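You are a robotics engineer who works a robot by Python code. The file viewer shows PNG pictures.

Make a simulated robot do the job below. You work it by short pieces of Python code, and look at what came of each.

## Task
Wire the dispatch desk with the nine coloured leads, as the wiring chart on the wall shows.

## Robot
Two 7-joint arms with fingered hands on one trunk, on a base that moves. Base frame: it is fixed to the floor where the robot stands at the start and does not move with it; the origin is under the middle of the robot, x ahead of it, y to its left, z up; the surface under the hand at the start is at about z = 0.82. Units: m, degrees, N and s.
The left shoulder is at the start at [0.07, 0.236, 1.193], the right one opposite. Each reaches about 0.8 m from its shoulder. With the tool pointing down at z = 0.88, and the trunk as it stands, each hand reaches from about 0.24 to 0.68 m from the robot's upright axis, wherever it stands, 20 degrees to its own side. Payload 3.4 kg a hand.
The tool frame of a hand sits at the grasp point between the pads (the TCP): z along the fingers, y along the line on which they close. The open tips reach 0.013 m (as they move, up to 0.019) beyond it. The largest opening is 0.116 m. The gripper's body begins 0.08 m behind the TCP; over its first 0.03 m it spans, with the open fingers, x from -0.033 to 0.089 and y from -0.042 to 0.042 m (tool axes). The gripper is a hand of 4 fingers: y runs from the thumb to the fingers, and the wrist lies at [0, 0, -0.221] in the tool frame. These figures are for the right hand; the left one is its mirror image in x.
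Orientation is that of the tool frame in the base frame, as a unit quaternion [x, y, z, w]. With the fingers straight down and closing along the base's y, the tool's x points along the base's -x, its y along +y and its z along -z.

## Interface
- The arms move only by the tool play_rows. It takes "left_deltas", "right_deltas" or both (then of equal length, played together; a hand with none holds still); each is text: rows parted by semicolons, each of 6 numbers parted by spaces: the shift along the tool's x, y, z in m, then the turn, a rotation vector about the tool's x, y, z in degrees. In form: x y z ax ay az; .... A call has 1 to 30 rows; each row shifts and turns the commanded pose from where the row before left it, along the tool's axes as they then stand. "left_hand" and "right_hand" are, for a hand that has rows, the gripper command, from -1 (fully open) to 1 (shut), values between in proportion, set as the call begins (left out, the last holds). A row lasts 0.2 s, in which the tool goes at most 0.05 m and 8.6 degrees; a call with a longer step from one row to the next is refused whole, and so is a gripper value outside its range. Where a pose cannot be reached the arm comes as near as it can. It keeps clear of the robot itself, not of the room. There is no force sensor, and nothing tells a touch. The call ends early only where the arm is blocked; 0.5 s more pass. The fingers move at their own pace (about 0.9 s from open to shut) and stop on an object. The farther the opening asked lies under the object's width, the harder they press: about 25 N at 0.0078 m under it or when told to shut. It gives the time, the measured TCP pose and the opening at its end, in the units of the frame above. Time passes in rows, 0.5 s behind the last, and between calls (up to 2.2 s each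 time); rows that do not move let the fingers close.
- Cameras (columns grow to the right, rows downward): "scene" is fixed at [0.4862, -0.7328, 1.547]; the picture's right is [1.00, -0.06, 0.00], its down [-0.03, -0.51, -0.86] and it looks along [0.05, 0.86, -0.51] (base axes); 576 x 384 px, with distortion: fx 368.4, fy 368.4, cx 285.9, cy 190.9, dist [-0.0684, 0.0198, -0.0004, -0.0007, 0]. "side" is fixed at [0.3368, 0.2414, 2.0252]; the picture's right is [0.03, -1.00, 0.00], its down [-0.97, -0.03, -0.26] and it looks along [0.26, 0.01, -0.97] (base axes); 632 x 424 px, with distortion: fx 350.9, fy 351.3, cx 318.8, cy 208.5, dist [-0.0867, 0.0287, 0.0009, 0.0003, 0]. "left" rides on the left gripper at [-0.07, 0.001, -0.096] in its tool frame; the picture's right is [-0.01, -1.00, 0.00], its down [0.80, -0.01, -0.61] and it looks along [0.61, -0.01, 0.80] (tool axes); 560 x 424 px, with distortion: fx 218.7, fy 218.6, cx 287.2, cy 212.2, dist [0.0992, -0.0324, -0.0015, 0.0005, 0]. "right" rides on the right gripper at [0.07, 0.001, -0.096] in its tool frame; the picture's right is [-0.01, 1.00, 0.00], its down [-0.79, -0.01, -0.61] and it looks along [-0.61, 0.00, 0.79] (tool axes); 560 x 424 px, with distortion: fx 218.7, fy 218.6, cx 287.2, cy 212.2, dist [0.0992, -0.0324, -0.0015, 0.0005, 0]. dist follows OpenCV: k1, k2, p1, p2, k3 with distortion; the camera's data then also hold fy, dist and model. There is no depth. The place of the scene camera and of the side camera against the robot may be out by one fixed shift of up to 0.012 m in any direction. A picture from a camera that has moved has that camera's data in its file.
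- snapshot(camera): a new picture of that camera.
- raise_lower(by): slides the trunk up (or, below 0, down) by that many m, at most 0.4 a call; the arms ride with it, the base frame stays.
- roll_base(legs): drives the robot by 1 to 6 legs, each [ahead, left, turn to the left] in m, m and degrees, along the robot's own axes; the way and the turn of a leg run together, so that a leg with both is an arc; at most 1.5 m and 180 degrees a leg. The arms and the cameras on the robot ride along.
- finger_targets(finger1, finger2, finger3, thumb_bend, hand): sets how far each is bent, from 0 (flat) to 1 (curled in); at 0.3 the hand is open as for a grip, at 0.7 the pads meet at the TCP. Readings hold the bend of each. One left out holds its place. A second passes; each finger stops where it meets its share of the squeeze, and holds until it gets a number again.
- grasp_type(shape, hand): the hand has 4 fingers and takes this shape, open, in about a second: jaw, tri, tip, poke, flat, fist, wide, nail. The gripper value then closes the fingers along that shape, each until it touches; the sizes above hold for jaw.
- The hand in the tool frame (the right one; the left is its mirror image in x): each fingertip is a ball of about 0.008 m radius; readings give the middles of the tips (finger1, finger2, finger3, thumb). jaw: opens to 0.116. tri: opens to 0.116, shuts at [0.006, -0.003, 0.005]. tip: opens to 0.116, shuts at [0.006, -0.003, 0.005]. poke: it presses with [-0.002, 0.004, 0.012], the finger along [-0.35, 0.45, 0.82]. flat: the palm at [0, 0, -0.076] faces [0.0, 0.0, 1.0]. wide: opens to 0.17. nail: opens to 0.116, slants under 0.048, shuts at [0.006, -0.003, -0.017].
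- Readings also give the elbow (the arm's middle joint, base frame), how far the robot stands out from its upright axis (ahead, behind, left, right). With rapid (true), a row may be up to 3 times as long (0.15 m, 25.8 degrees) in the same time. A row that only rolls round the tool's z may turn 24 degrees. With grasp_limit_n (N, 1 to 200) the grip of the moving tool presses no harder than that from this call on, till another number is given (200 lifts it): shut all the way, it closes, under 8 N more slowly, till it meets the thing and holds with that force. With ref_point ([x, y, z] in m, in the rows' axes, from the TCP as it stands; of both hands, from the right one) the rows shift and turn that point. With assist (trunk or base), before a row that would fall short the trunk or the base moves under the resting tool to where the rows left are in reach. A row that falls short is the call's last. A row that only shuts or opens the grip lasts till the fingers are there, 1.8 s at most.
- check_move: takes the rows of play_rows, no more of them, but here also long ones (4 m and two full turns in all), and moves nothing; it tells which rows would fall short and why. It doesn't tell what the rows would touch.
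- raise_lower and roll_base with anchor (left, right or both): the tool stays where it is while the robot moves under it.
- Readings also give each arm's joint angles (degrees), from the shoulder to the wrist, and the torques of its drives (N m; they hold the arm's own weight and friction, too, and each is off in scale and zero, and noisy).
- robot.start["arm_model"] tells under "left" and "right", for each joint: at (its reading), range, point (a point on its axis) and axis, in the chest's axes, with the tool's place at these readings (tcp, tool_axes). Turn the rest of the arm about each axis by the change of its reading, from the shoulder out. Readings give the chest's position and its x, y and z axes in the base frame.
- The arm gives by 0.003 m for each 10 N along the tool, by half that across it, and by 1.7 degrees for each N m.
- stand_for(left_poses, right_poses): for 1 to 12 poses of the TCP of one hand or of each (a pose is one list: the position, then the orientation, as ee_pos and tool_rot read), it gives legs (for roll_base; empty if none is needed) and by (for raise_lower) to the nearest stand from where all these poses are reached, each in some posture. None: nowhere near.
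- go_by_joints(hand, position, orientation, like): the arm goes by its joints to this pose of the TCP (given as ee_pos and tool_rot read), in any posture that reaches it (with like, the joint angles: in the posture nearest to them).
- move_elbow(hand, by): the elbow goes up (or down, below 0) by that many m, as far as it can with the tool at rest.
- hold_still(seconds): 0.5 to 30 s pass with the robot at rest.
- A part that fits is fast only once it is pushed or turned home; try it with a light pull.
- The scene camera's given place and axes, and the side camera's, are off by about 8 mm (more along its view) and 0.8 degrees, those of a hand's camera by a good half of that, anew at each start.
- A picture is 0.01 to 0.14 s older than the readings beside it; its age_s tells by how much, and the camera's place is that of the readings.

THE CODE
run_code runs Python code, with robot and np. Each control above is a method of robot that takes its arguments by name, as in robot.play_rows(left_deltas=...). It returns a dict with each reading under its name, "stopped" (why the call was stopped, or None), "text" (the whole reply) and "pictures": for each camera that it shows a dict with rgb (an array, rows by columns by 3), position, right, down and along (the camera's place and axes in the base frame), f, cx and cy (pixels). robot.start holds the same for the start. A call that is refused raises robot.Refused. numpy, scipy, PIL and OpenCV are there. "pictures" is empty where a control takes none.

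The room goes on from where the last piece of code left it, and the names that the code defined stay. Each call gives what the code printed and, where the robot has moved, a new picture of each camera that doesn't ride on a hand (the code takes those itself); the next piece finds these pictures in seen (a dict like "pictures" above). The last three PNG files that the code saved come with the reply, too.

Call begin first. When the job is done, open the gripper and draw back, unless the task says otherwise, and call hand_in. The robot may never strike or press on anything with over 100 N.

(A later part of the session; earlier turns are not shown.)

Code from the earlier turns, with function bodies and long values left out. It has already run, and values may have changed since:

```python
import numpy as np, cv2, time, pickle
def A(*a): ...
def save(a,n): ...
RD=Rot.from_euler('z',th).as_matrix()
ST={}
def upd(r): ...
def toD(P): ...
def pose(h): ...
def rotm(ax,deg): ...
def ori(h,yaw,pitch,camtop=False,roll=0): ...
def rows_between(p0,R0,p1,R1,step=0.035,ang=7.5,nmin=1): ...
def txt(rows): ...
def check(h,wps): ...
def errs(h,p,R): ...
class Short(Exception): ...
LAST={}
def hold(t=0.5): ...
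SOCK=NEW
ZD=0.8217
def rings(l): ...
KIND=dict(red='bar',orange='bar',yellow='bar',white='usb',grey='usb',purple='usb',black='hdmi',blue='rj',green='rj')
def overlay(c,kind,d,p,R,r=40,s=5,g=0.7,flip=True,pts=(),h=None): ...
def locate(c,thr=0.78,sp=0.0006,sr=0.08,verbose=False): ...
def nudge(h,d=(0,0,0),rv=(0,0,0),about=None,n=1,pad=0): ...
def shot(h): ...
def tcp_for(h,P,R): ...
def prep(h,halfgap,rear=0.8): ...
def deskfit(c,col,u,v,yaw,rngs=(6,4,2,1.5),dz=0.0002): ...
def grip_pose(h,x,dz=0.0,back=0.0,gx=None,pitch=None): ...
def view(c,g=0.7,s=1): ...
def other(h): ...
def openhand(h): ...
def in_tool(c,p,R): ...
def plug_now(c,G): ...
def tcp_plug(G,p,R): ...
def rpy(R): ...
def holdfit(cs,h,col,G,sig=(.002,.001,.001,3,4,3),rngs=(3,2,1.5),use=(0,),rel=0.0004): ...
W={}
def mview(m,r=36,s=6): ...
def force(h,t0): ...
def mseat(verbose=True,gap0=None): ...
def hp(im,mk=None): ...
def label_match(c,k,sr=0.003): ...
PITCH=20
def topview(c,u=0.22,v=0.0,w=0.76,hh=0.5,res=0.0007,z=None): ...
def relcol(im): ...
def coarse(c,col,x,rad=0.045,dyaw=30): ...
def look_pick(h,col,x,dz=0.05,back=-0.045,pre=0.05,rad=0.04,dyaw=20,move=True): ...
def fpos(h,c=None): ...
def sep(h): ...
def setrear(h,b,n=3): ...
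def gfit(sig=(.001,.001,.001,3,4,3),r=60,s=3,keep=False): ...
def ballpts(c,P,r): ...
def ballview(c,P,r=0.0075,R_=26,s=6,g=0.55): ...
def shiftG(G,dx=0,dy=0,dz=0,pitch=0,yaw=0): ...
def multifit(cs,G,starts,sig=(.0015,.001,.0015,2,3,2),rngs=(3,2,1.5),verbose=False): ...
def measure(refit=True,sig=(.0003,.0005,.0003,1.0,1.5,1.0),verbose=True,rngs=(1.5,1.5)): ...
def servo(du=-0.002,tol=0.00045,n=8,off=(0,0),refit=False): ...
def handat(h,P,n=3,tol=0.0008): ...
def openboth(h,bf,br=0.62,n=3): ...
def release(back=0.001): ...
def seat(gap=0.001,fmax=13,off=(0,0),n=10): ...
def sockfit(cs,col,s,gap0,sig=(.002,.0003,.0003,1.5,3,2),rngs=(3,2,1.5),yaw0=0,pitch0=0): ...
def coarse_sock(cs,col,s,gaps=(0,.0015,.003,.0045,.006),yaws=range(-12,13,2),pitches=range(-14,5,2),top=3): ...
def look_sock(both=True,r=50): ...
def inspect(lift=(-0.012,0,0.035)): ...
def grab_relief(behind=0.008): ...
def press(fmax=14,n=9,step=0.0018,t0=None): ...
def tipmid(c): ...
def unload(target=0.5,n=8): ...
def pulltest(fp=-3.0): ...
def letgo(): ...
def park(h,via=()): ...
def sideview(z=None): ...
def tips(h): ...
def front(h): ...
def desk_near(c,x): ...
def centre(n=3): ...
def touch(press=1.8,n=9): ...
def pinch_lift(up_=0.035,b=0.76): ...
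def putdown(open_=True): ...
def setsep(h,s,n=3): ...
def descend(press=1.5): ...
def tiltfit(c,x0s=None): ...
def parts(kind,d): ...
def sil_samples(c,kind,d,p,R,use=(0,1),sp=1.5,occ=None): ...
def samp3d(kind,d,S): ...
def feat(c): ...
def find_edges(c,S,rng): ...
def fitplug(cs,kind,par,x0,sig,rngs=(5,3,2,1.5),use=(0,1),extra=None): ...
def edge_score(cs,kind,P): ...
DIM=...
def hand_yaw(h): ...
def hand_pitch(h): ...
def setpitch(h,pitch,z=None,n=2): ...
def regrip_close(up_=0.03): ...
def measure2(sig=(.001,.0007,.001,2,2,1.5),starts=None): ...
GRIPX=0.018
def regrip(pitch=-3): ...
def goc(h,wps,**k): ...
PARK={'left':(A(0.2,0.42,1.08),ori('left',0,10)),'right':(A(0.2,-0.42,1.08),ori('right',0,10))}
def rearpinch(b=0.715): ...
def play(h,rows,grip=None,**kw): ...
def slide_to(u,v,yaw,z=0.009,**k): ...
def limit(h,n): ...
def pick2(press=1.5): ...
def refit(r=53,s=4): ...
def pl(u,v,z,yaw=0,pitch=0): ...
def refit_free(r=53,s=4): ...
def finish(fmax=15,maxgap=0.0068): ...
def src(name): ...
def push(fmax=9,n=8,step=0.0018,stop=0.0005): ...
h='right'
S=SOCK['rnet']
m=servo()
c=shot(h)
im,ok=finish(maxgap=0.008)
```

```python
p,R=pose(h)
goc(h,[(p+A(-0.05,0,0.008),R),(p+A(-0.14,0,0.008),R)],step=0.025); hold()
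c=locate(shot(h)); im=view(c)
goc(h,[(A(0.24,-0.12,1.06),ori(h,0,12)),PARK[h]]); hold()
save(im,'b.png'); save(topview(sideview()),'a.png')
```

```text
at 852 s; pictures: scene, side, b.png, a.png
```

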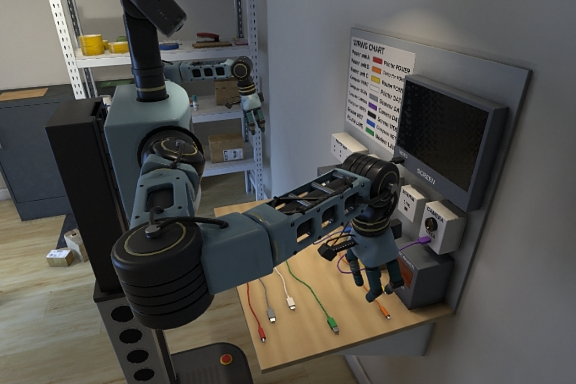

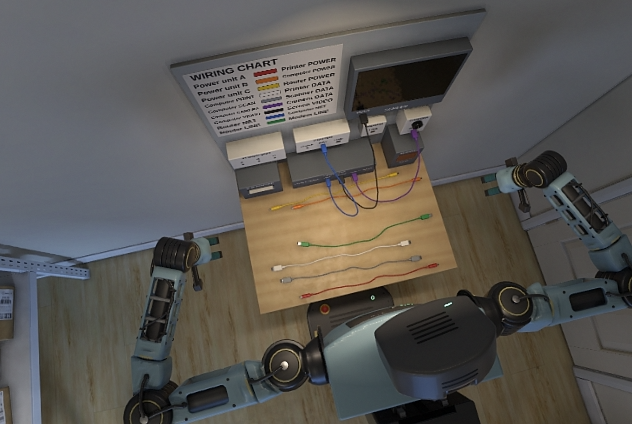

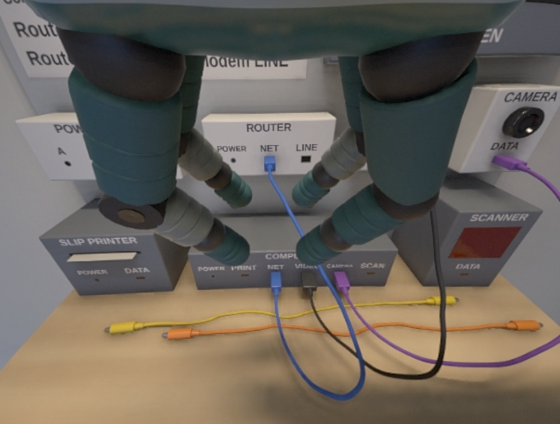

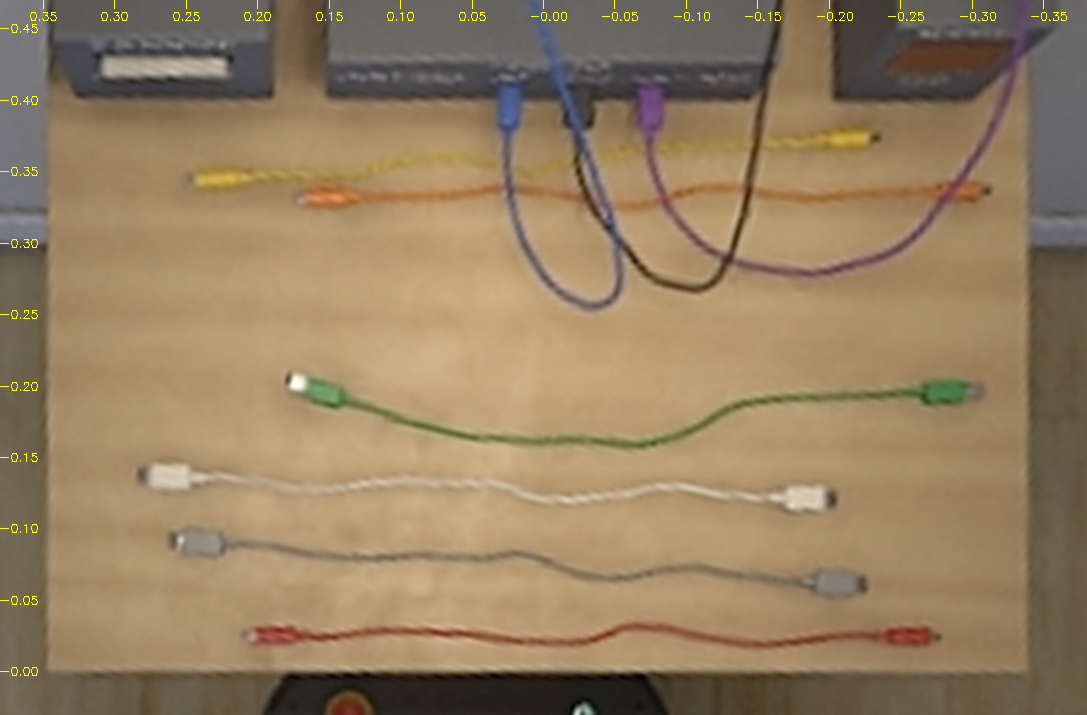

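```python
def chk(h,wps,n=420):
    t=check(h,wps); print(h, t[:n] if not t.startswith('every') else 'OK')
for h,x in [('left',A(0.093,0.252,87)),('right',A(0.063,-0.219,-92)),('left',A(0.03,0.193,90)),('right',A(0.029,-0.276,-90)),('left',A(0.139,0.27,89)),('right',A(0.123,-0.2,-92))]:
    p,R=grip_pose(h,x,dz=0.05,back=-0.045); p2,R2=grip_pose(h,x,dz=0.0)
    print(x); chk(h,[(p+A(0,0,0.05),R),(p,R),(p2,R2),(tcp_for(h,A(x[0],x[1],ZD+0.01),ori(h,x[2],-6)),ori(h,x[2],-6))],700)
R=ori('left',0,19)
chk('left',[(A(0.25,0.1,0.98),R),(A(0.28,-0.15,0.95),R),(tcp_for('left',A(0.385,-0.122,0.853),R),R)])
print(PITCH,GRIPX)
print({k:v for k,v in ST.items() if 'chest' in k or 'trunk' in k or 'stand' in k or 'robot' in k})
```

```text
[ 0.093  0.252 87.   ]
left left hand would fall short: row 3, 4, 5 (row 3: joint 4 at its end (1 is at the shoulder); short by 0.038 m and 14.0 degrees; another posture of the arm reaches the last pose; with assist the robot looks for a place from which the rows are in reach)
left fingertips at the last pose, as now bent (base frame): [[0.431, 0.333, 0.837], [0.423, 0.369, 0.833], [0.386, 0.362, 0.832], [0.393, 0.325, 0.836]]
[  0.063  -0.219 -92.   ]
right right hand would fall short: row 2, 3, 4, 5, 6, 7, 8 (row 2: joint 4 at its end (1 is at the shoulder); short by 0.011 m and 3.0 degrees; another posture of the arm reaches the last pose; with assist the robot looks for a place from which the rows are in reach)
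right fingertips at the last pose, as now bent (base frame): [[0.503, -0.057, 0.839], [0.512, -0.094, 0.836], [0.472, -0.102, 0.836], [0.464, -0.065, 0.839]]
[ 0.03   0.193 90.   ]
left left hand would fall short: row 2, 3, 4, 5, 6, 7, 8, 9 (row 2: joint 4 at its end (1 is at the shoulder); short by 0.036 m and 10.0 degrees; another posture of the arm reaches the last pose; with assist the robot looks for a place from which the rows are in reach)
left fingertips at the last pose, as now bent (base frame): [[0.387, 0.261, 0.837], [0.377, 0.298, 0.833], [0.34, 0.288, 0.832], [0.349, 0.252, 0.836]]
[  0.029  -0.276 -90.   ]
right right hand would fall short: row 2, 3, 4, 5, 6, 7, 8, 9 (row 2: joint 4 at its end (1 is at the shoulder); short by 0.016 m and 5.0 degrees; another posture of the arm reaches the last pose; with assist the robot looks for a place from which the rows are in reach)
right fingertips at the last pose, as now bent (base frame): [[0.482, -0.12, 0.839], [0.492, -0.156, 0.836], [0.454, -0.166, 0.836], [0.444, -0.129, 0.839]]
[ 0.139  0.27  89.   ]
left OK
[  0.123  -0.2   -92.   ]
right OK
left left hand would fall short: row 9 (row 9: the arm would meet the robot's body; short by 0.007 m and 0.0 degrees; the last pose is in reach with the trunk moved by -0.15 m; with assist the robot looks for a place from which the rows are in reach)
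left fingertips at the last pose, as now bent (base frame): [[0.75, 0.047, 0.842], [0.784, 0.057, 0.854], [0.775, 0.094, 0.854], [0.74, 0.085, 0.841]]
20 0.018
{'trunk travel left (down, up)': [-0.77, 0.17], 'robot x, y, heading': [0.2031, 0.056, 14.6], 'stands out': [0.409, 0.263, 0.572, 0.573], 'chest position': [0.2068, 0.0528, 1.2626], 'chest axes': [[0.9682, 0.2501, -0.0013], [-0.2501, 0.9682, 0.0], [0.0012, 0.0003, 1.0]]}
at 852 s; pictures: scene, side
```

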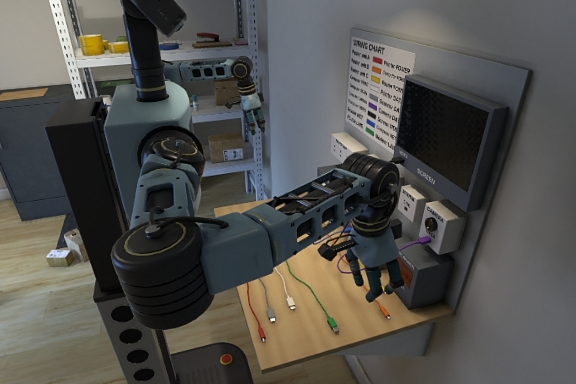

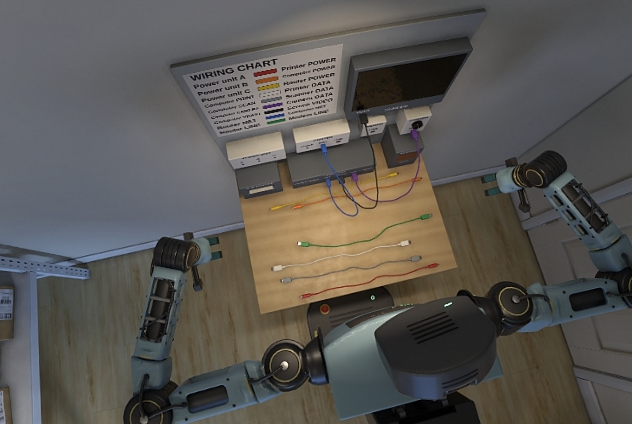

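```python
code='''
def basepos():
    x,y,hd=ST['robot x, y, heading']; p=toD(A(x,y,0)); return A(p[0],p[1],hd-np.degrees(np.arctan2(RD[1,0],RD[0,0])))
def base_to(u,v,anchor=None):
    b=basepos(); d=rotm('z',-b[2])@A(u-b[0],v-b[1],0); k={} if anchor is None else dict(anchor=anchor)
    r=upd(robot.roll_base(legs=[[float(d[0]),float(d[1]),float(-b[2]) if abs(b[2])>0.7 else 0.0]],**k)); LAST['r']=r; hold()
    print('base',basepos().round(4)); return r
def corr():
    for h in('left','right'):
        c=locate(shot(h),sp=0.003,sr=0.3); print(h,len(c['labels']),(c['corr']*1e3).round(1))
'''
open('lib38.py','w').write(code); exec(code)
print(basepos()); corr()
r=base_to(basepos()[0]-0.11,basepos()[1]); print(r['text'][:400]); corr()
print(pose('left')[0],pose('right')[0])
```

```text
[-0.1779  0.0023  0.2   ]
left 0 [0. 0. 0.]
right 0 [0. 0. 0.]
base [-0.2892 -0.0016  0.2   ]
clock: 853.3
left_ee_pos: [0.3546, 0.5246, 1.0818]
left_tool_rot: [0.988, 0.127, 0.089, -0.012]
left_gripper_width: 0.0244
left_shape: fingers
left_bend: [0.62, 0.62, 0.62, 0.62]
left_fingertips: [[-0.0188, 0.0202, 0.0042], [0.0196, 0.0189, 0.0045], [0.0192, -0.0184, 0.0041], [-0.0187, -0.019, 0.0052]]
left_joint angles: [82.5, 101.3, -76.2, 123.7, 90.8, -85.1, -67.2]
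left_joint torques: [5.49, 0.
left 0 [0. 0. 0.]
right 0 [0. 0. 0.]
[0.0872 0.4188 1.0816] [ 0.0942 -0.42    1.0802]
at 854 s; pictures: scene, side
```

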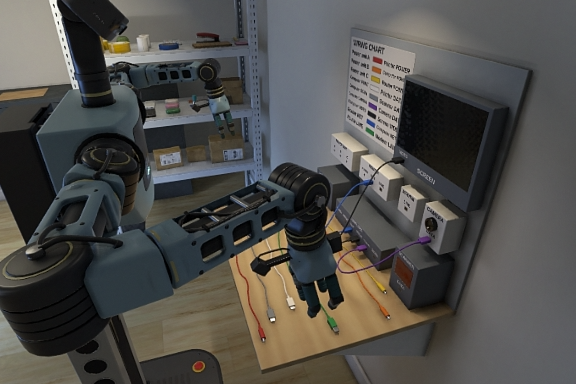

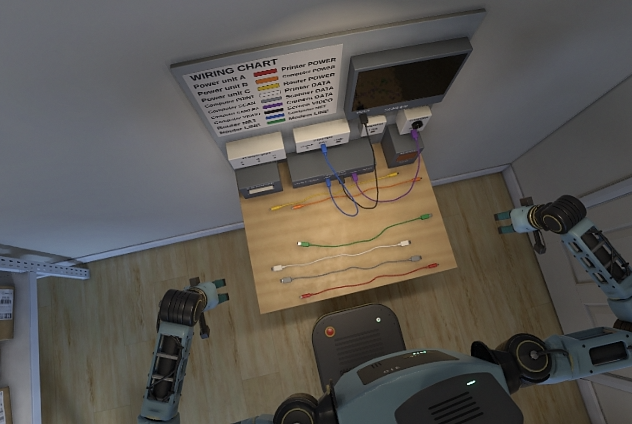

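```python
h='left'; prep(h,DIM['usb'][1]/2+0.004)
goc(h,[(A(0.24,0.2,0.98),ori(h,0,19))]); hold(); corr()
x=A(0.093,0.252,87); p,R=grip_pose(h,x,dz=0.05,back=-0.045)
goc(h,[(p+A(0,0,0.05),R),(p,R)])
im=look_pick(h,'grey',x,pre=0); print(W['lookq']); save(im,'a.png')
```

```text
left 3 [ 0.3  0.7 -0.2]
right 0 [0. 0. 0.]
coarse 0.50 [ 0.0936  0.244  87.    ] plug [ 0.0937  0.2436 86.2998] {'n': 127, 'good': 103, 'med': 0.29}
{'n': 127, 'good': 103, 'med': 0.29}
at 867 s; pictures: scene, side, a.png
```

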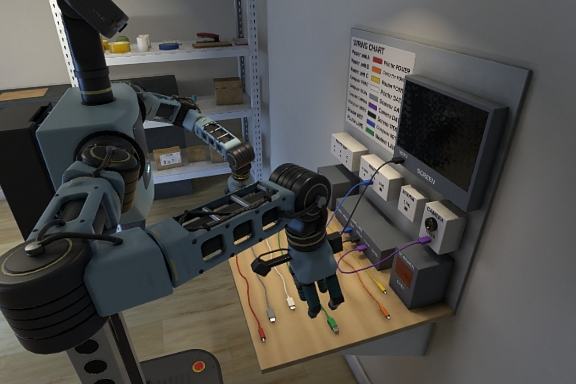

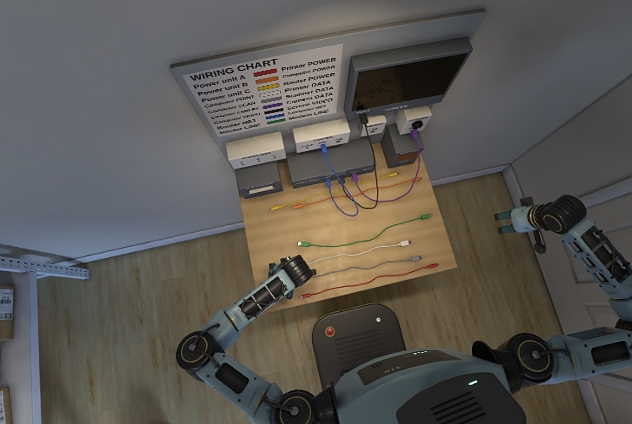

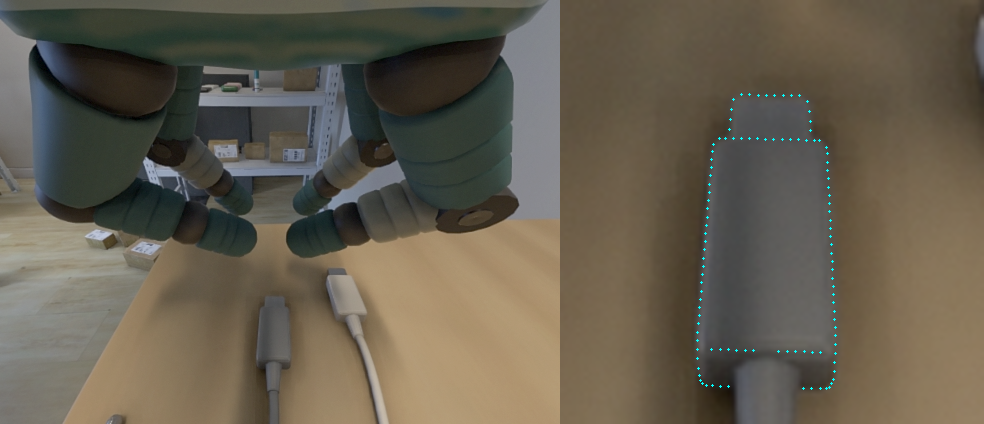

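```python
code='''
WS={}
def use(h):
    if W.get('h'): WS[W['h']]=dict(W)
    if W.get('h')!=h:
        W.clear(); W.update(WS.get(h,{})); W['h']=h
'''
open('lib39.py','w').write(code); exec(code)
use('right'); h='right'; prep(h,DIM['usb'][1]/2+0.004)
x=A(0.065,-0.222,-91); p,R=grip_pose(h,x,dz=0.05,back=-0.045)
goc(h,[(p+A(0,0,0.07),R),(p,R)])
im=look_pick(h,'grey',x,pre=0); print(W['lookq']); save(im,'a.png')
```

```text
coarse 0.31 [  0.0657  -0.215  -96.    ] plug [  0.0656  -0.2158 -93.8248] {'n': 113, 'good': 56, 'med': 0.23}
{'n': 113, 'good': 56, 'med': 0.23}
at 880 s; pictures: scene, side, a.png
```

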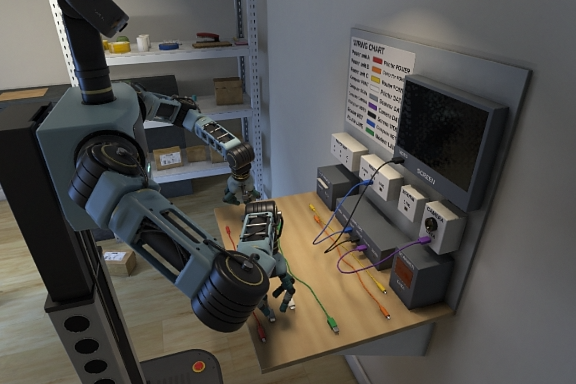

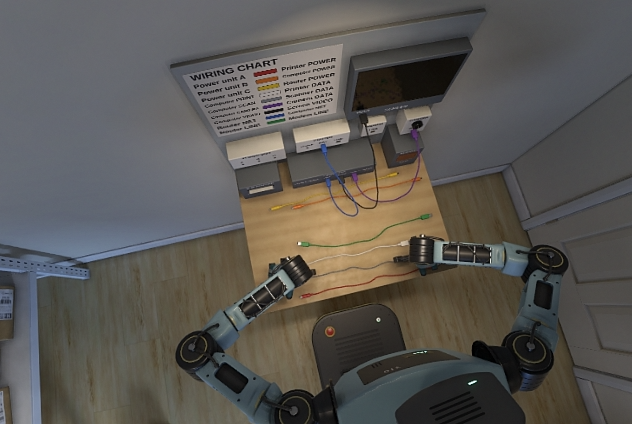

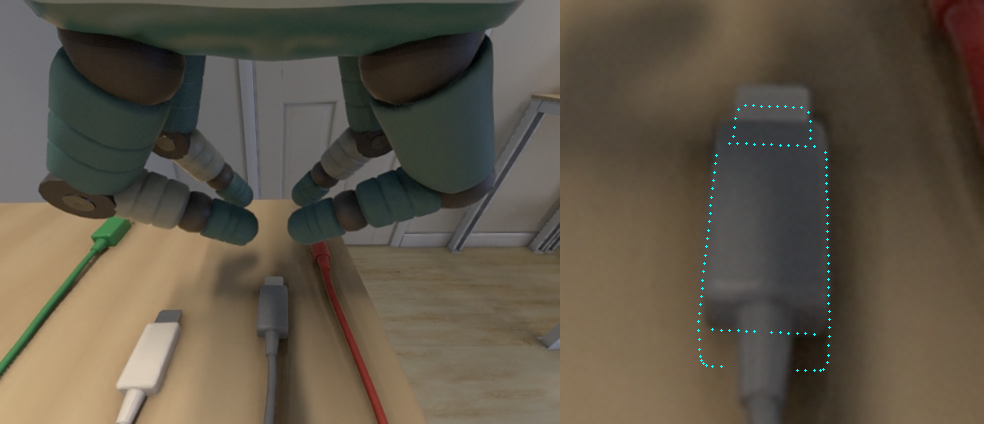

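```python
code='''
def refine_pick():
    c=W['look']; col=W['col']; x=W['x']; a=rotm('z',x[2]); best=None
    for al in(0,-0.003,0.003,-0.006,0.006):
        for dy in(0,-4,4):
            P=A(x[0],x[1],0)+a[:,0]*al
            x2,q,Pp=deskfit(c,col,P[0],P[1],x[2]+dy,rngs=(3,2,1.5)); sc=edge_score([c],KIND[col],[Pp])
            if best is None or sc>best[0]: best=(sc,x2,q,Pp)
    sc,x2,q,(pp_,Rp,d)=best; print('refined %.2f'%sc,x2[:3],q); W.update(x=x2[:3],lookq=q)
    return np.hstack([view(c),overlay(c,KIND[col],d,pp_,Rp,r=53,s=4)])
'''
open('lib40.py','w').write(code); exec(code)
save(refine_pick(),'a.png')
```

```text
refined 0.75 [  0.0654  -0.2202 -93.4503] {'n': 105, 'good': 87, 'med': 0.23}
at 880 s; pictures: a.png
```

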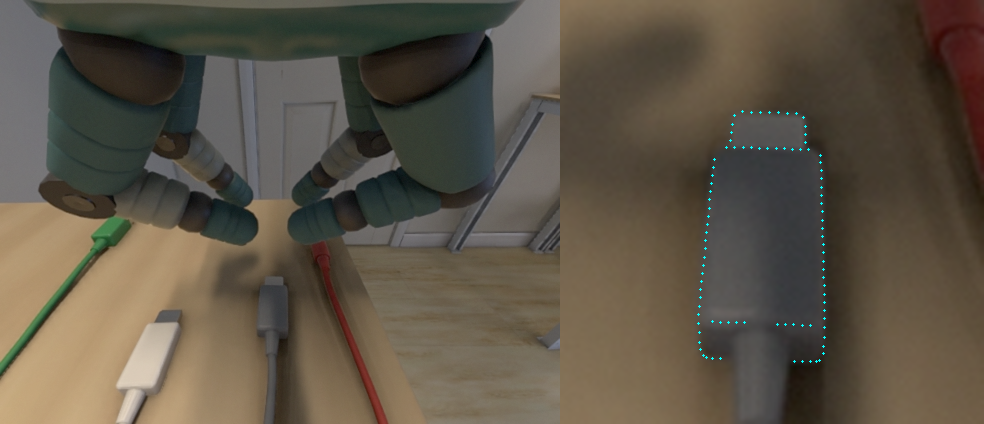

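```python
use('left'); h='left'
im,ok=pick2(); print(ok)
if ok:
    im2=regrip_close(); im=np.hstack([im,cv2.resize(im2,(360,360))])
save(im,'a.png')
```

```text
centre: tips in plug [-18.1   0.3  10.1] yaw 87.1 0.61
pre [ 0.0201  0.0163  0.0048  0.0194 -0.0172  0.0043]
touch: z 8.9 [-0.3  0.4 -5.5]
weak pinch sep 27.3 -> 27.3
rear [-0.0187  0.0079  0.0036 -0.0186 -0.0076  0.0039] sep 27.3
tilt: score 0.65 ypr [87.3 12.3  0.2] tips in plug [-19.5  -1.5   1.7] tip height 10.3
True
sep 27.7 -> 27.7 lifted [86.3  9.   1.2] theta 6.2 0.67 tips in plug [-19.7 -14.6   1.6 -19.6  13.1   2. ]
at 903 s; pictures: scene, side, a.png
```

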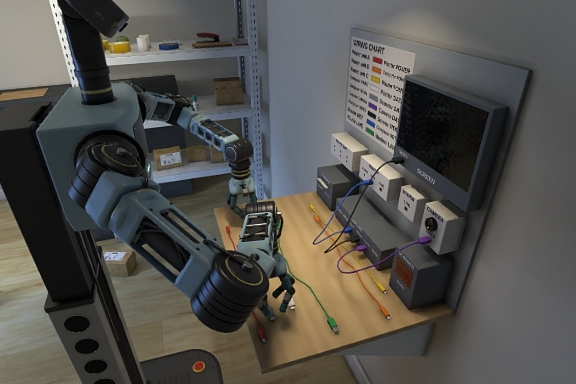

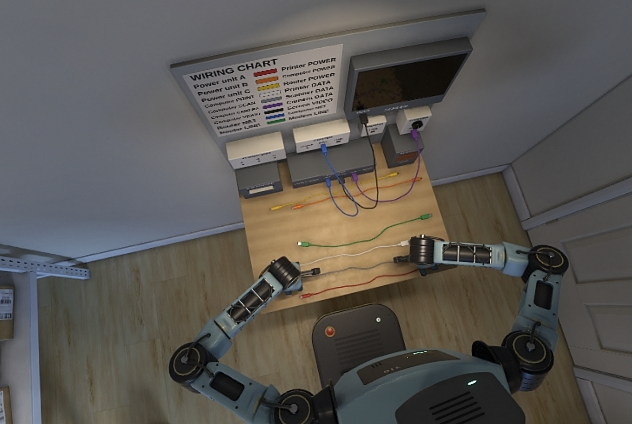

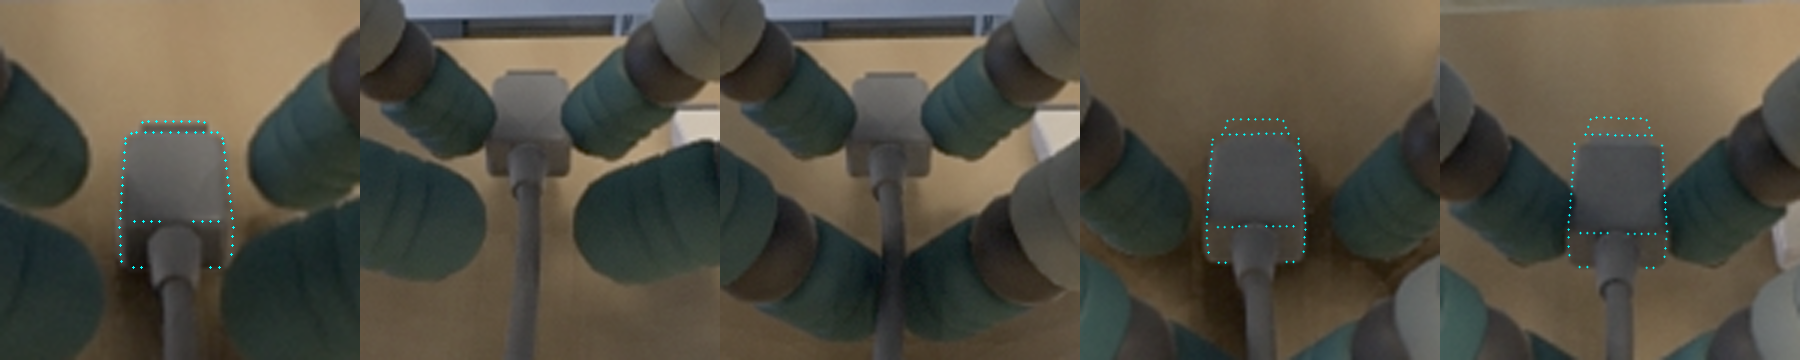

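```python
use('right'); h='right'
W['look']=shot(h); refine_pick()
im,ok=pick2(); print(ok)
if ok:
    im2=regrip_close(); im=np.hstack([im,cv2.resize(im2,(360,360))])
save(im,'a.png'); print('left sep',sep('left'))
```

```text
refined 0.75 [  0.0656  -0.2163 -93.0743] {'n': 113, 'good': 94, 'med': 0.24}
centre: tips in plug [-18.7  -0.6   7.2] yaw -92.4 0.59
pre [-0.0192  0.017   0.0051 -0.0185 -0.0167  0.0054]
touch: z 9.2 [-0.5 -0.7 -4.6]
weak pinch sep 27.7 -> 27.7
rear [ 0.0191  0.0089  0.0044  0.0188 -0.0068  0.0042] sep 27.7
tilt: score 0.84 ypr [-93.2  18.2  -0.2] tips in plug [-15.   -1.5   0.1] tip height 10.3
True
sep 29.3 -> 29.3 lifted [-93.5  17.2   0.7] theta 14.2 0.66 tips in plug [-15.5  14.1  -0.8 -15.4 -15.2   0.1]
left sep 0.027714797491592825
at 924 s; pictures: scene, side, a.png
```

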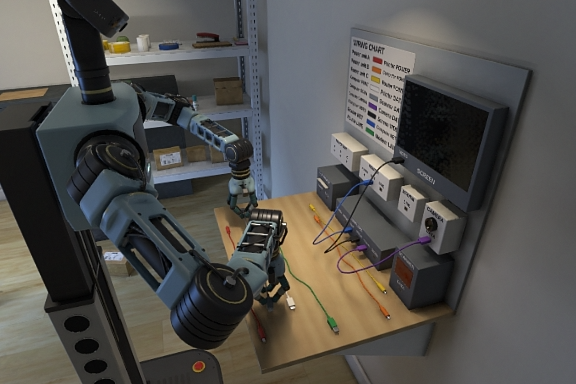

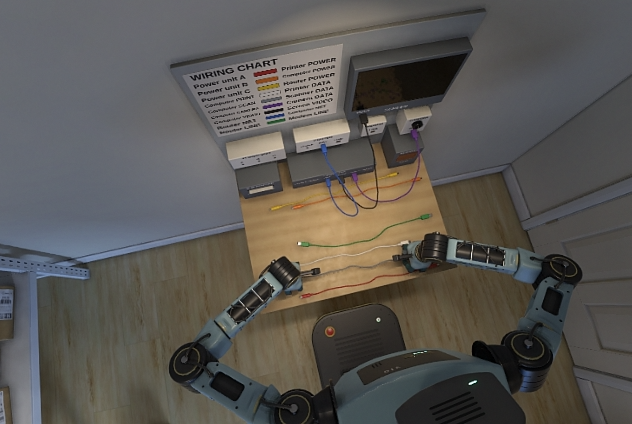

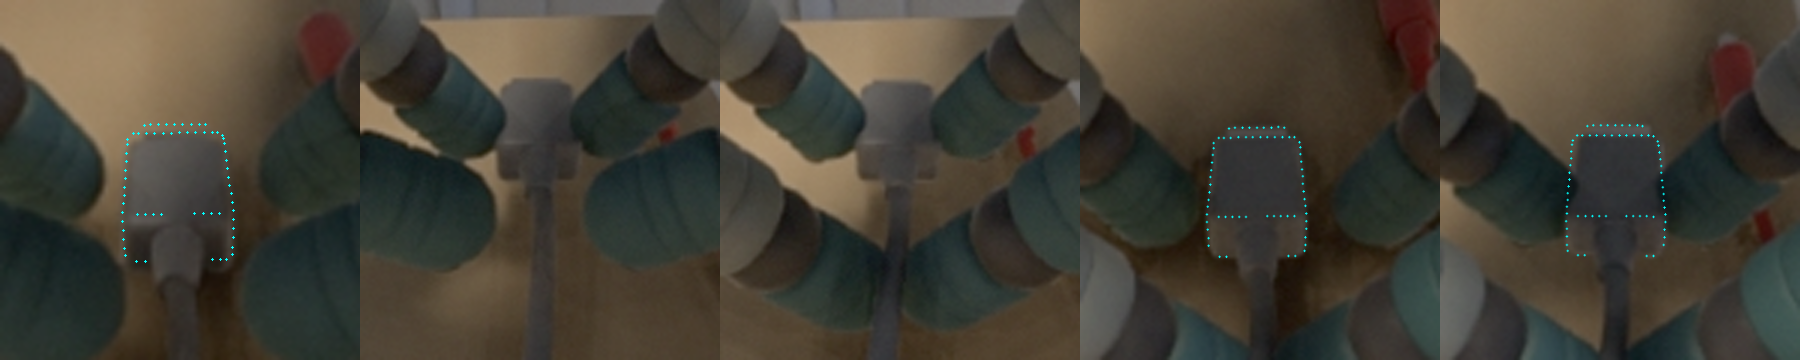

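```python
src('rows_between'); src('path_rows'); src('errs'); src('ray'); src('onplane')
code='''
def go2(wl,wr,step=0.018,ang=5,chk=True):
    "both hands through equally many waypoints"
    cur={h:pose(h) for h in('left','right')}; rows={'left':[],'right':[]}
    for a,b in zip(wl,wr):
        t={'left':a or cur['left'],'right':b or cur['right']}
        n=max(len(rows_between(*cur[h],*t[h],step,ang,1)) for h in t)
        for h in t: rows[h]+=rows_between(*cur[h],*t[h],1,100,n); cur[h]=t[h]
    for i in range(0,len(rows['left']),30):
        a={h+'_deltas':txt(rows[h][i:i+30]) for h in rows}
        if chk:
            t=robot.check_move(**a)['text']
            if not t.startswith('every row is in reach'): raise Short('check: '+t[:600])
        r=upd(robot.play_rows(**a)); LAST['r']=r
        msg=[l for l in r['text'].split('\\n') if 'out of reach' in l or 'blocked' in l]
        if r.get('stopped') or msg: raise Short(str(r.get('stopped'))+' | '.join(msg))
    hold()
    for h in cur:
        e,a=errs(h,*cur[h])
        if np.linalg.norm(e)>0.006 or np.linalg.norm(a)>3: print(h,'err',e,a)
def plh(h,u,v,z,yaw=0,pitch=0):
    G=(W if W.get('h')==h else WS[h])['G']; return tcp_plug(G,(u,v,z),rotm('z',yaw)@rotm('y',pitch))
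'''
open('lib41.py','w').write(code); exec(code)
go2([plh('left',0.11,0.215,0.90,80,3),plh('left',0.15,0.12,0.96,60)],[plh('right',0.08,-0.225,0.90,-82,8),plh('right',0.13,-0.28,0.96,-50)])
print(sep('left'),sep('right'))
c=sideview()
for px in [(515,168),(545,250),(568,318)]:
    d=c['along']+c['right']*(px[0]-c['cx'])/c['f']+c['down']*(px[1]-c['cy'])/c['f']; print(px,(c['position']-d*c['position'][2]/d[2]).round(2))
```

```text
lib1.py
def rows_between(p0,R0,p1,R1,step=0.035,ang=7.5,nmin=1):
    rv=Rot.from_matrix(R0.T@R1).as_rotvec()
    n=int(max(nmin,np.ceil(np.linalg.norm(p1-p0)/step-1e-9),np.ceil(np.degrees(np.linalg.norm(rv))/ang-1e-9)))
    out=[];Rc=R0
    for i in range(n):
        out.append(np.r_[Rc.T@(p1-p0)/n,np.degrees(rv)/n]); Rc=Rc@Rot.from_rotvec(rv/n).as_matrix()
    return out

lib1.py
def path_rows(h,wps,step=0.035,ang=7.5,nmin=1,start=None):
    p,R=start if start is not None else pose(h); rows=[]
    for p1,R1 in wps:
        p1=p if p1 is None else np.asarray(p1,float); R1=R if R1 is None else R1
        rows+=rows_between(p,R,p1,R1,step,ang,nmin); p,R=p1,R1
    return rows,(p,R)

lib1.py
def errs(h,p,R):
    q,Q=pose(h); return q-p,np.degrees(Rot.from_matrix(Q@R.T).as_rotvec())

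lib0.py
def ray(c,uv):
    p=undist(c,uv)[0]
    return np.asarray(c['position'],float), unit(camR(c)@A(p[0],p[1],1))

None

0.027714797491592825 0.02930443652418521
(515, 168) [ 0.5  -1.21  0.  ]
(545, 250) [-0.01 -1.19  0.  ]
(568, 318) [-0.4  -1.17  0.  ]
at 927 s; pictures: scene, side
```

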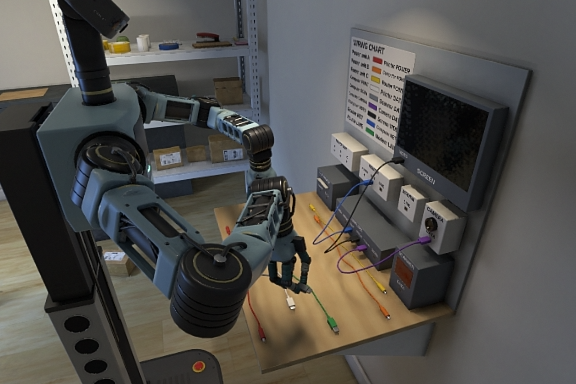

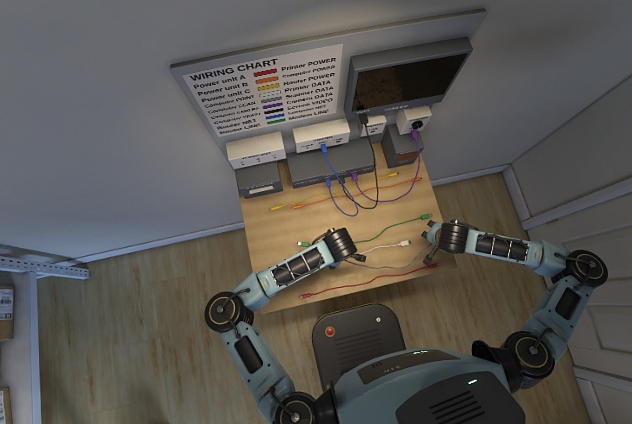

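```python
go2([plh('left',0.10,0.08,0.96,55)],[plh('right',0.10,-0.245,0.96,-30)])
base_to(-0.2,-0.13)
go2([plh('left',0.165,-0.08,0.95,50)],[plh('right',0.24,-0.35,0.92,0)])
use('right'); h='right'; W['s']='scan'; S=SOCK['scan']
im=refit(); c=locate(shot(h)); print(c['labels'],c['corr']); print(sep('left'))
save(np.hstack([view(c),im]),'a.png')
```

```text
base [-0.1994 -0.13    0.2   ]
refit 0.72 [-1.1  0.  -0.2] change [-1.1  0.2 -0.4] sep 29.3 tips in plug [-15.7  -0.2  -0.5]
[] [0. 0. 0.]
0.027714797491592825
at 935 s; pictures: scene, side, a.png
```

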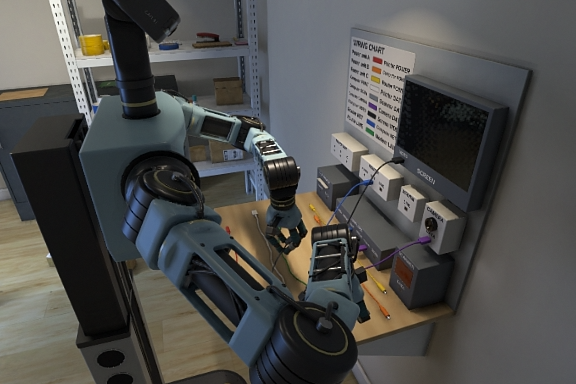

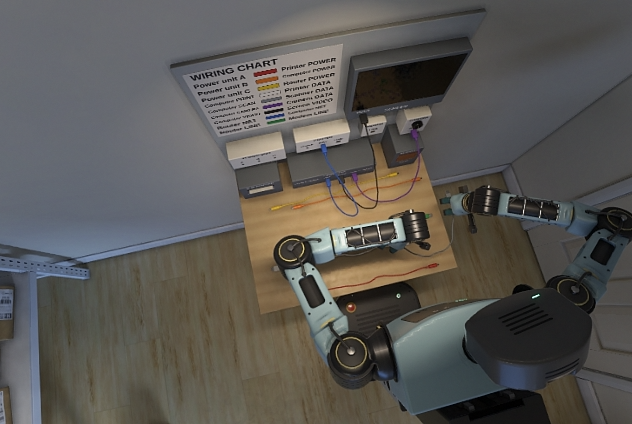

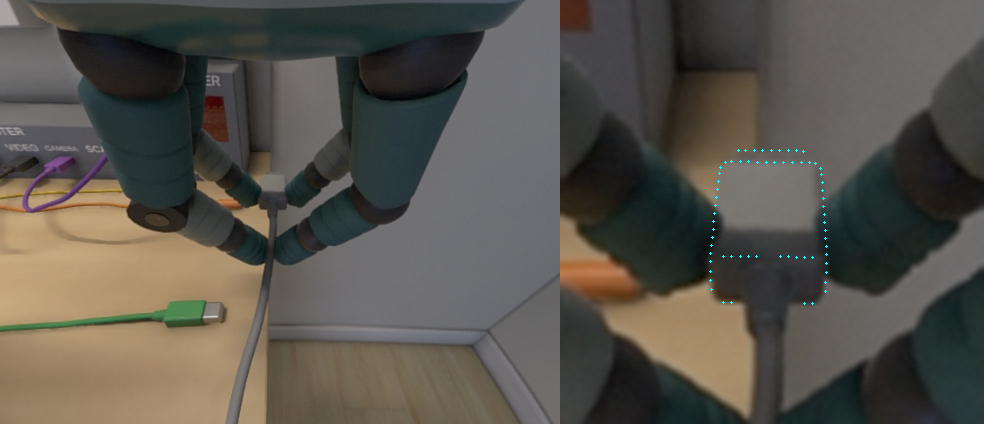

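```python
go2([plh('left',0.18,-0.10,0.945,50)],[plh('right',0.362,-0.35,0.885,0)])
t0=A(ST['right_joint torques']); c1=shot('right')
go2([None],[plh('right',0.364,-0.30,0.88,0)],step=0.01); c2=shot('right'); print(force('right',t0).round(1))
save(np.hstack([view(c1),view(c2)]),'a.png')
```

```text
[-0.5 -0.1  1.1]
at 941 s; pictures: scene, side, a.png
```

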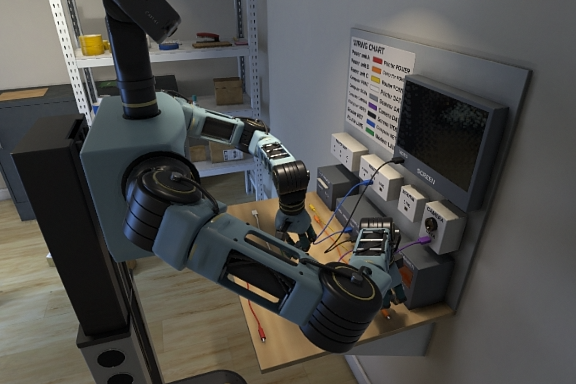

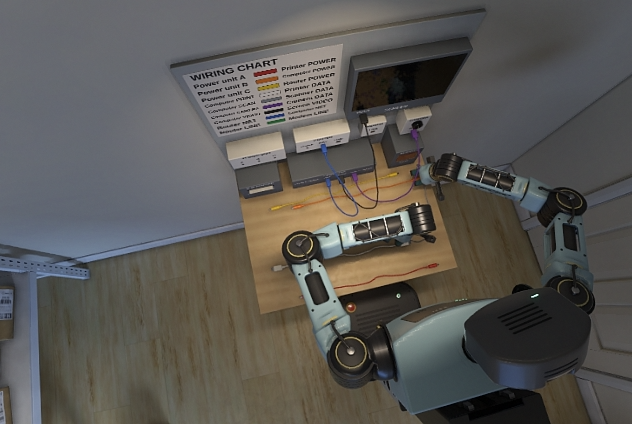

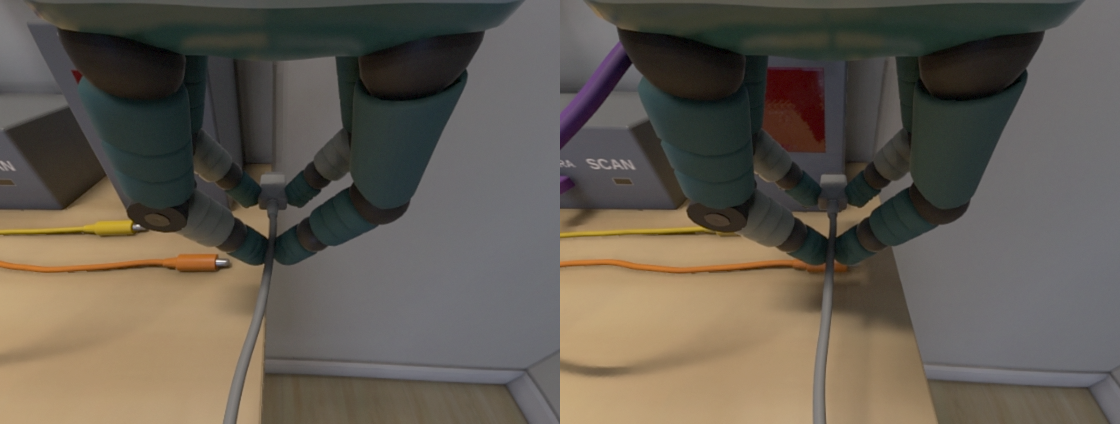

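```python
go2([None],[plh('right',0.367,-0.257,0.872,0)],step=0.008); print(force('right',t0).round(1))
go2([None],[plh('right',S[0]-0.028,S[1],S[2]+0.002,0)],step=0.008); print(force('right',t0).round(1))
im=refit(); G=refit_free(); c=locate(shot(h)); print(c['labels'],c['corr'])
P=plug_now(c,G)
save(np.hstack([view(c),im,overlay(c,'usb',DIM['usb'],*P,r=53,s=4)]),'a.png')
```

```text
[-1.1  0.1  2. ]
[-0.6 -0.1  1.3]
refit 0.77 [-0.3  0.1 -0. ] change [-0.2  0.4 -0.1] sep 29.3 tips in plug [-15.7  -0.3  -0.5]
free 0.77 [-0.2 -0.7 -0.4] tips in plug [-17.4  -0.4   0.7] 34 42
['cscan', 'scan'] [ 0.0014  0.0001 -0.0005]
at 946 s; pictures: scene, side, a.png
```

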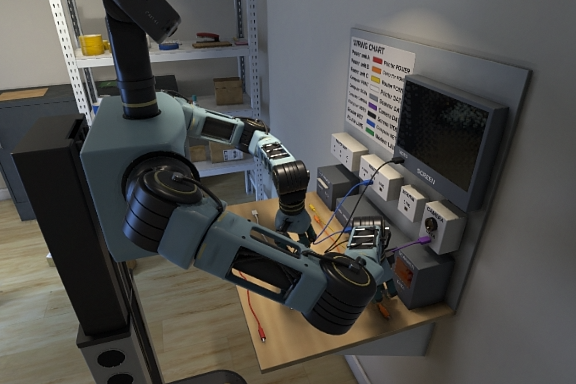

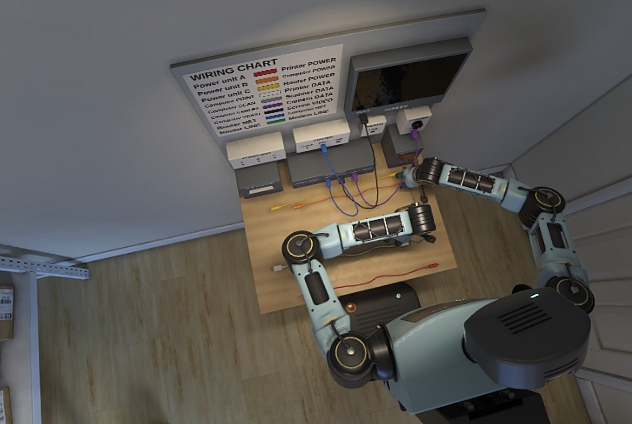

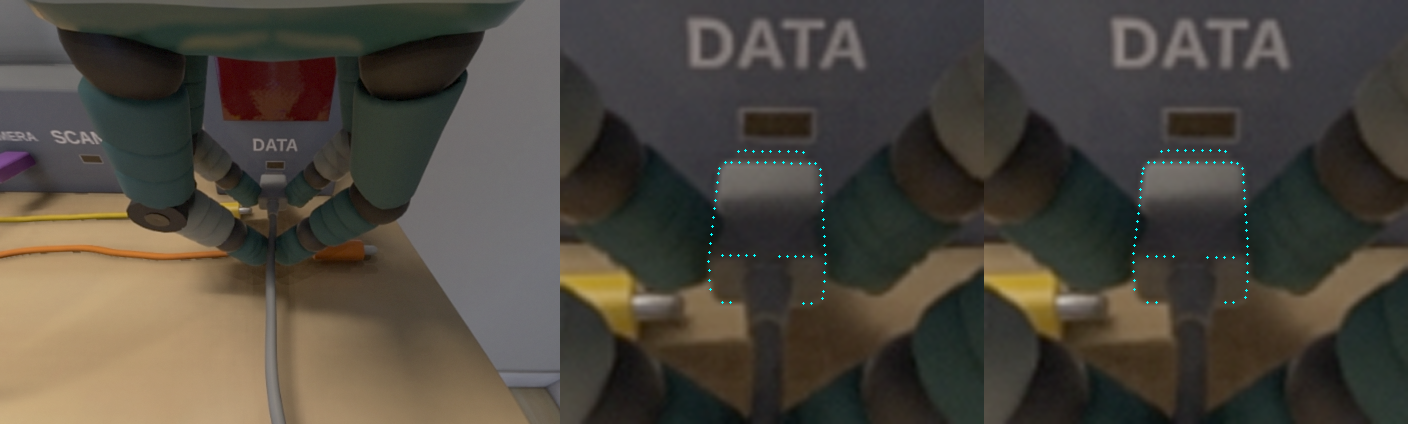

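```python
W['G']=((W['G'][0]+G[0])/2,W['G'][1])
m=servo(); im0=mview(m,s=4)
im=push(fmax=13,n=10); save(im,'a.png'); save(im0,'b.png')
```

```text
servo [[-17.0, 1.3, 2.3], [-4.9, 0.2, 0.6], [-2.8, -0.5, -0.4], [-2.4, 0.2, -0.2]]
tip [-2.5  0.2 -0.1] gap 11.5 ypr [-0.1 -0.2 -0.1] dG [-0.1 -0.1 -0.1 -0.1 -0.4  0.2] 31/39 2 
tip [-1.1  0.1  1.4] gap 10.1 ypr [-0.5 -1.9  0.4] dG [-0.2 -0.2  0.   0.4 -2.  -0.1] 32/40 2 F [ 1.2 -0.   0.3] sep 29.3
tip [0.5 0.4 0.8] gap 8.5 ypr [-0.3 -1.9 -0. ] dG [ 0.1 -0.3  0.1 -0.  -2.1  0.1] 33/40 2 F [ 3.4  0.9 -1.1] sep 29.3
tip [0.9 0.6 0.7] gap 8.0 ypr [-1.6 -4.4  0.6] dG [-0.1 -0.2  0.1  0.5 -2.6 -1.1] 33/42 2 F [ 5.4  1.2 -1. ] sep 28.8
tip [1.8 0.6 1.1] gap 7.2 ypr [-1.  -5.   0.2] dG [-0.5  0.1  0.  -0.3 -0.7  0.5] 30/43 2 F [ 8.   0.6 -0.2] sep 28.8
tip [2.3 0.6 1.1] gap 6.6 ypr [-1.2 -6.1  0.6] dG [-0.6 -0.1  0.   0.4 -1.1 -0.2] 34/44 2 F [10.   1.2 -0.8] sep 28.8
tip [5.4 0.7 0.1] gap 3.6 ypr [-0.1 -5.3 -0.1] dG [-0.3  0.  -0.1 -0.6  0.8  1. ] 28/37 2 F [ 8.3  0.3 -2. ] sep 27.4
tip [ 6.1  0.8 -0.1] gap 2.8 ypr [ 0.3 -6.3 -0.6] dG [-0.2  0.1 -0.  -0.5 -1.   0.4] 31/39 2 F [ 9.8 -0.1 -1.9] sep 27.4
tip [ 7.1  0.9 -0.3] gap 1.9 ypr [-0.3 -5.5 -0.7] dG [-0.3 -0.1 -0.1 -0.2  0.8 -0.6] 29/40 2 F [ 9.6  1.  -0.2] sep 27.4
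tip [11.2  0.6 -0.8] gap -2.2 ypr [ 0.2 -4.1 -1.2] dG [-0.1 -0.3 -0.  -0.4  1.5  0.5] 28/35 2 F [2.9 1.2 0.5] sep 25.5
slip -2.0
at 954 s; pictures: scene, side, a.png, b.png
```

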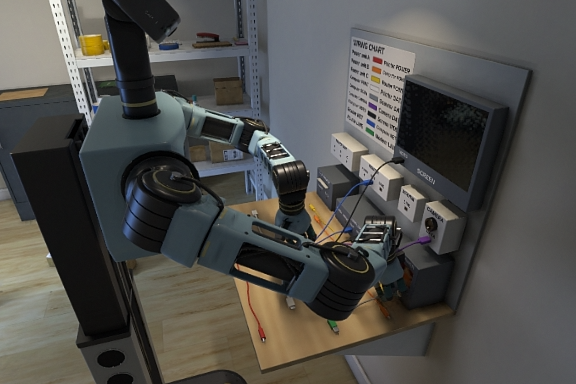

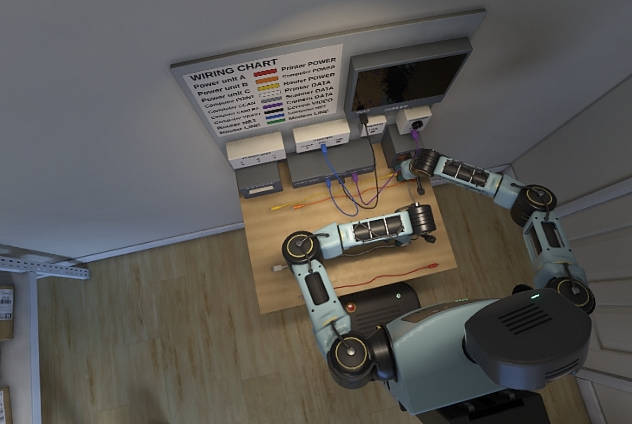

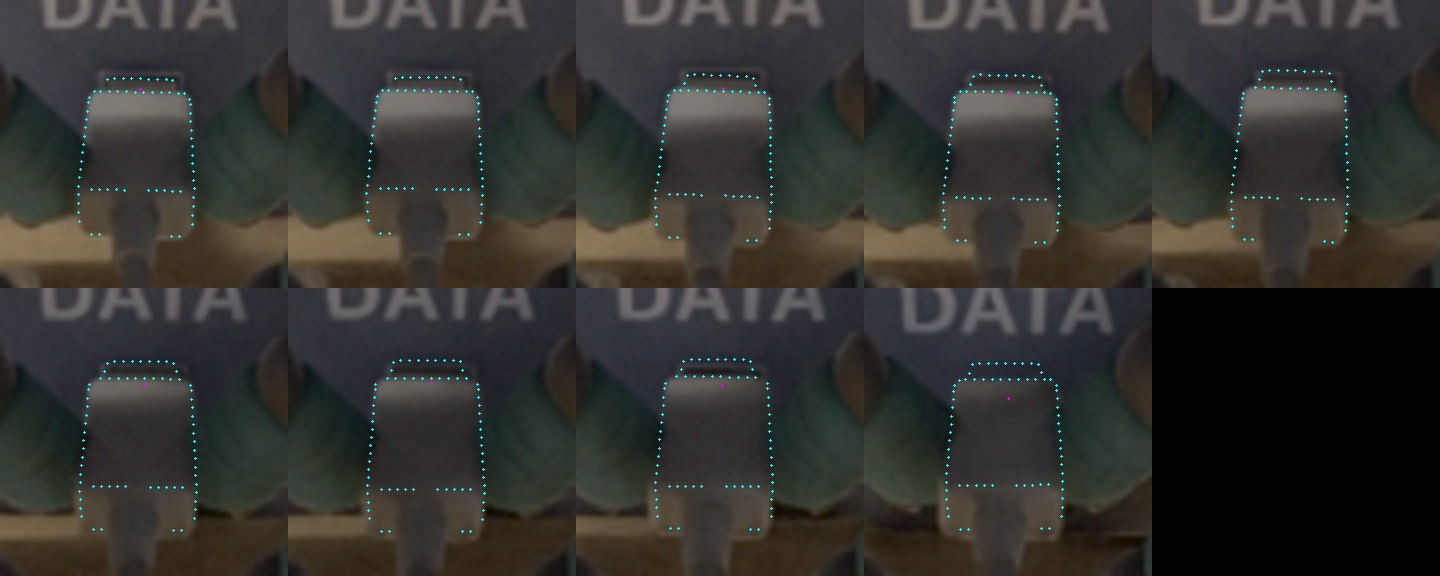

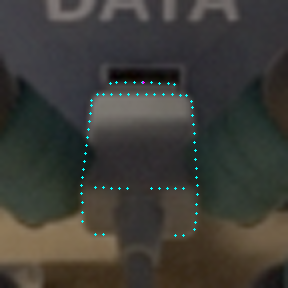

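```python
im,ok=finish(); print(ok, 'left sep',sep('left')); save(im,'a.png')
```

```text
in socket: gap 1.1 ypr [-0.5 -5.2 -0.3] {'n': 73, 'good': 49, 'med': 0.28} 0.64
relief: tipmid [-37.2   1.9  -2.2] sep 17.3
centred: tipmid [-37.   -0.8  -0.7] sep 17.3
  press tipmid [-36.7  -0.5  -0.5] F [ 3.2  0.5 -0.8] sep 17.3
  press tipmid [-36.4  -0.1  -1. ] F [ 5.9 -0.2 -0. ] sep 17.3
  press tipmid [-35.3  -0.5  -0.8] F [ 7.8 -0.  -0.9] sep 17.3
  press tipmid [-34.8  -0.2  -1.5] F [11.9 -0.6 -1.6] sep 17.3
  press tipmid [-34.2   0.   -1.1] F [14.1 -1.4  0.4] sep 17.3
  press tipmid [-33.8   0.1  -0. ] F [16.7 -1.8  0.7] sep 17.3
pull: u -35.4 -> -36.0 at F -3.6
pressed again: u -34.4 F 10.1
in socket: gap -0.2 ypr [-0.5 -0.4 -0.3] {'n': 57, 'good': 45, 'med': 0.16} 0.76
True left sep 0.027714797491592825
at 973 s; pictures: scene, side, a.png
```

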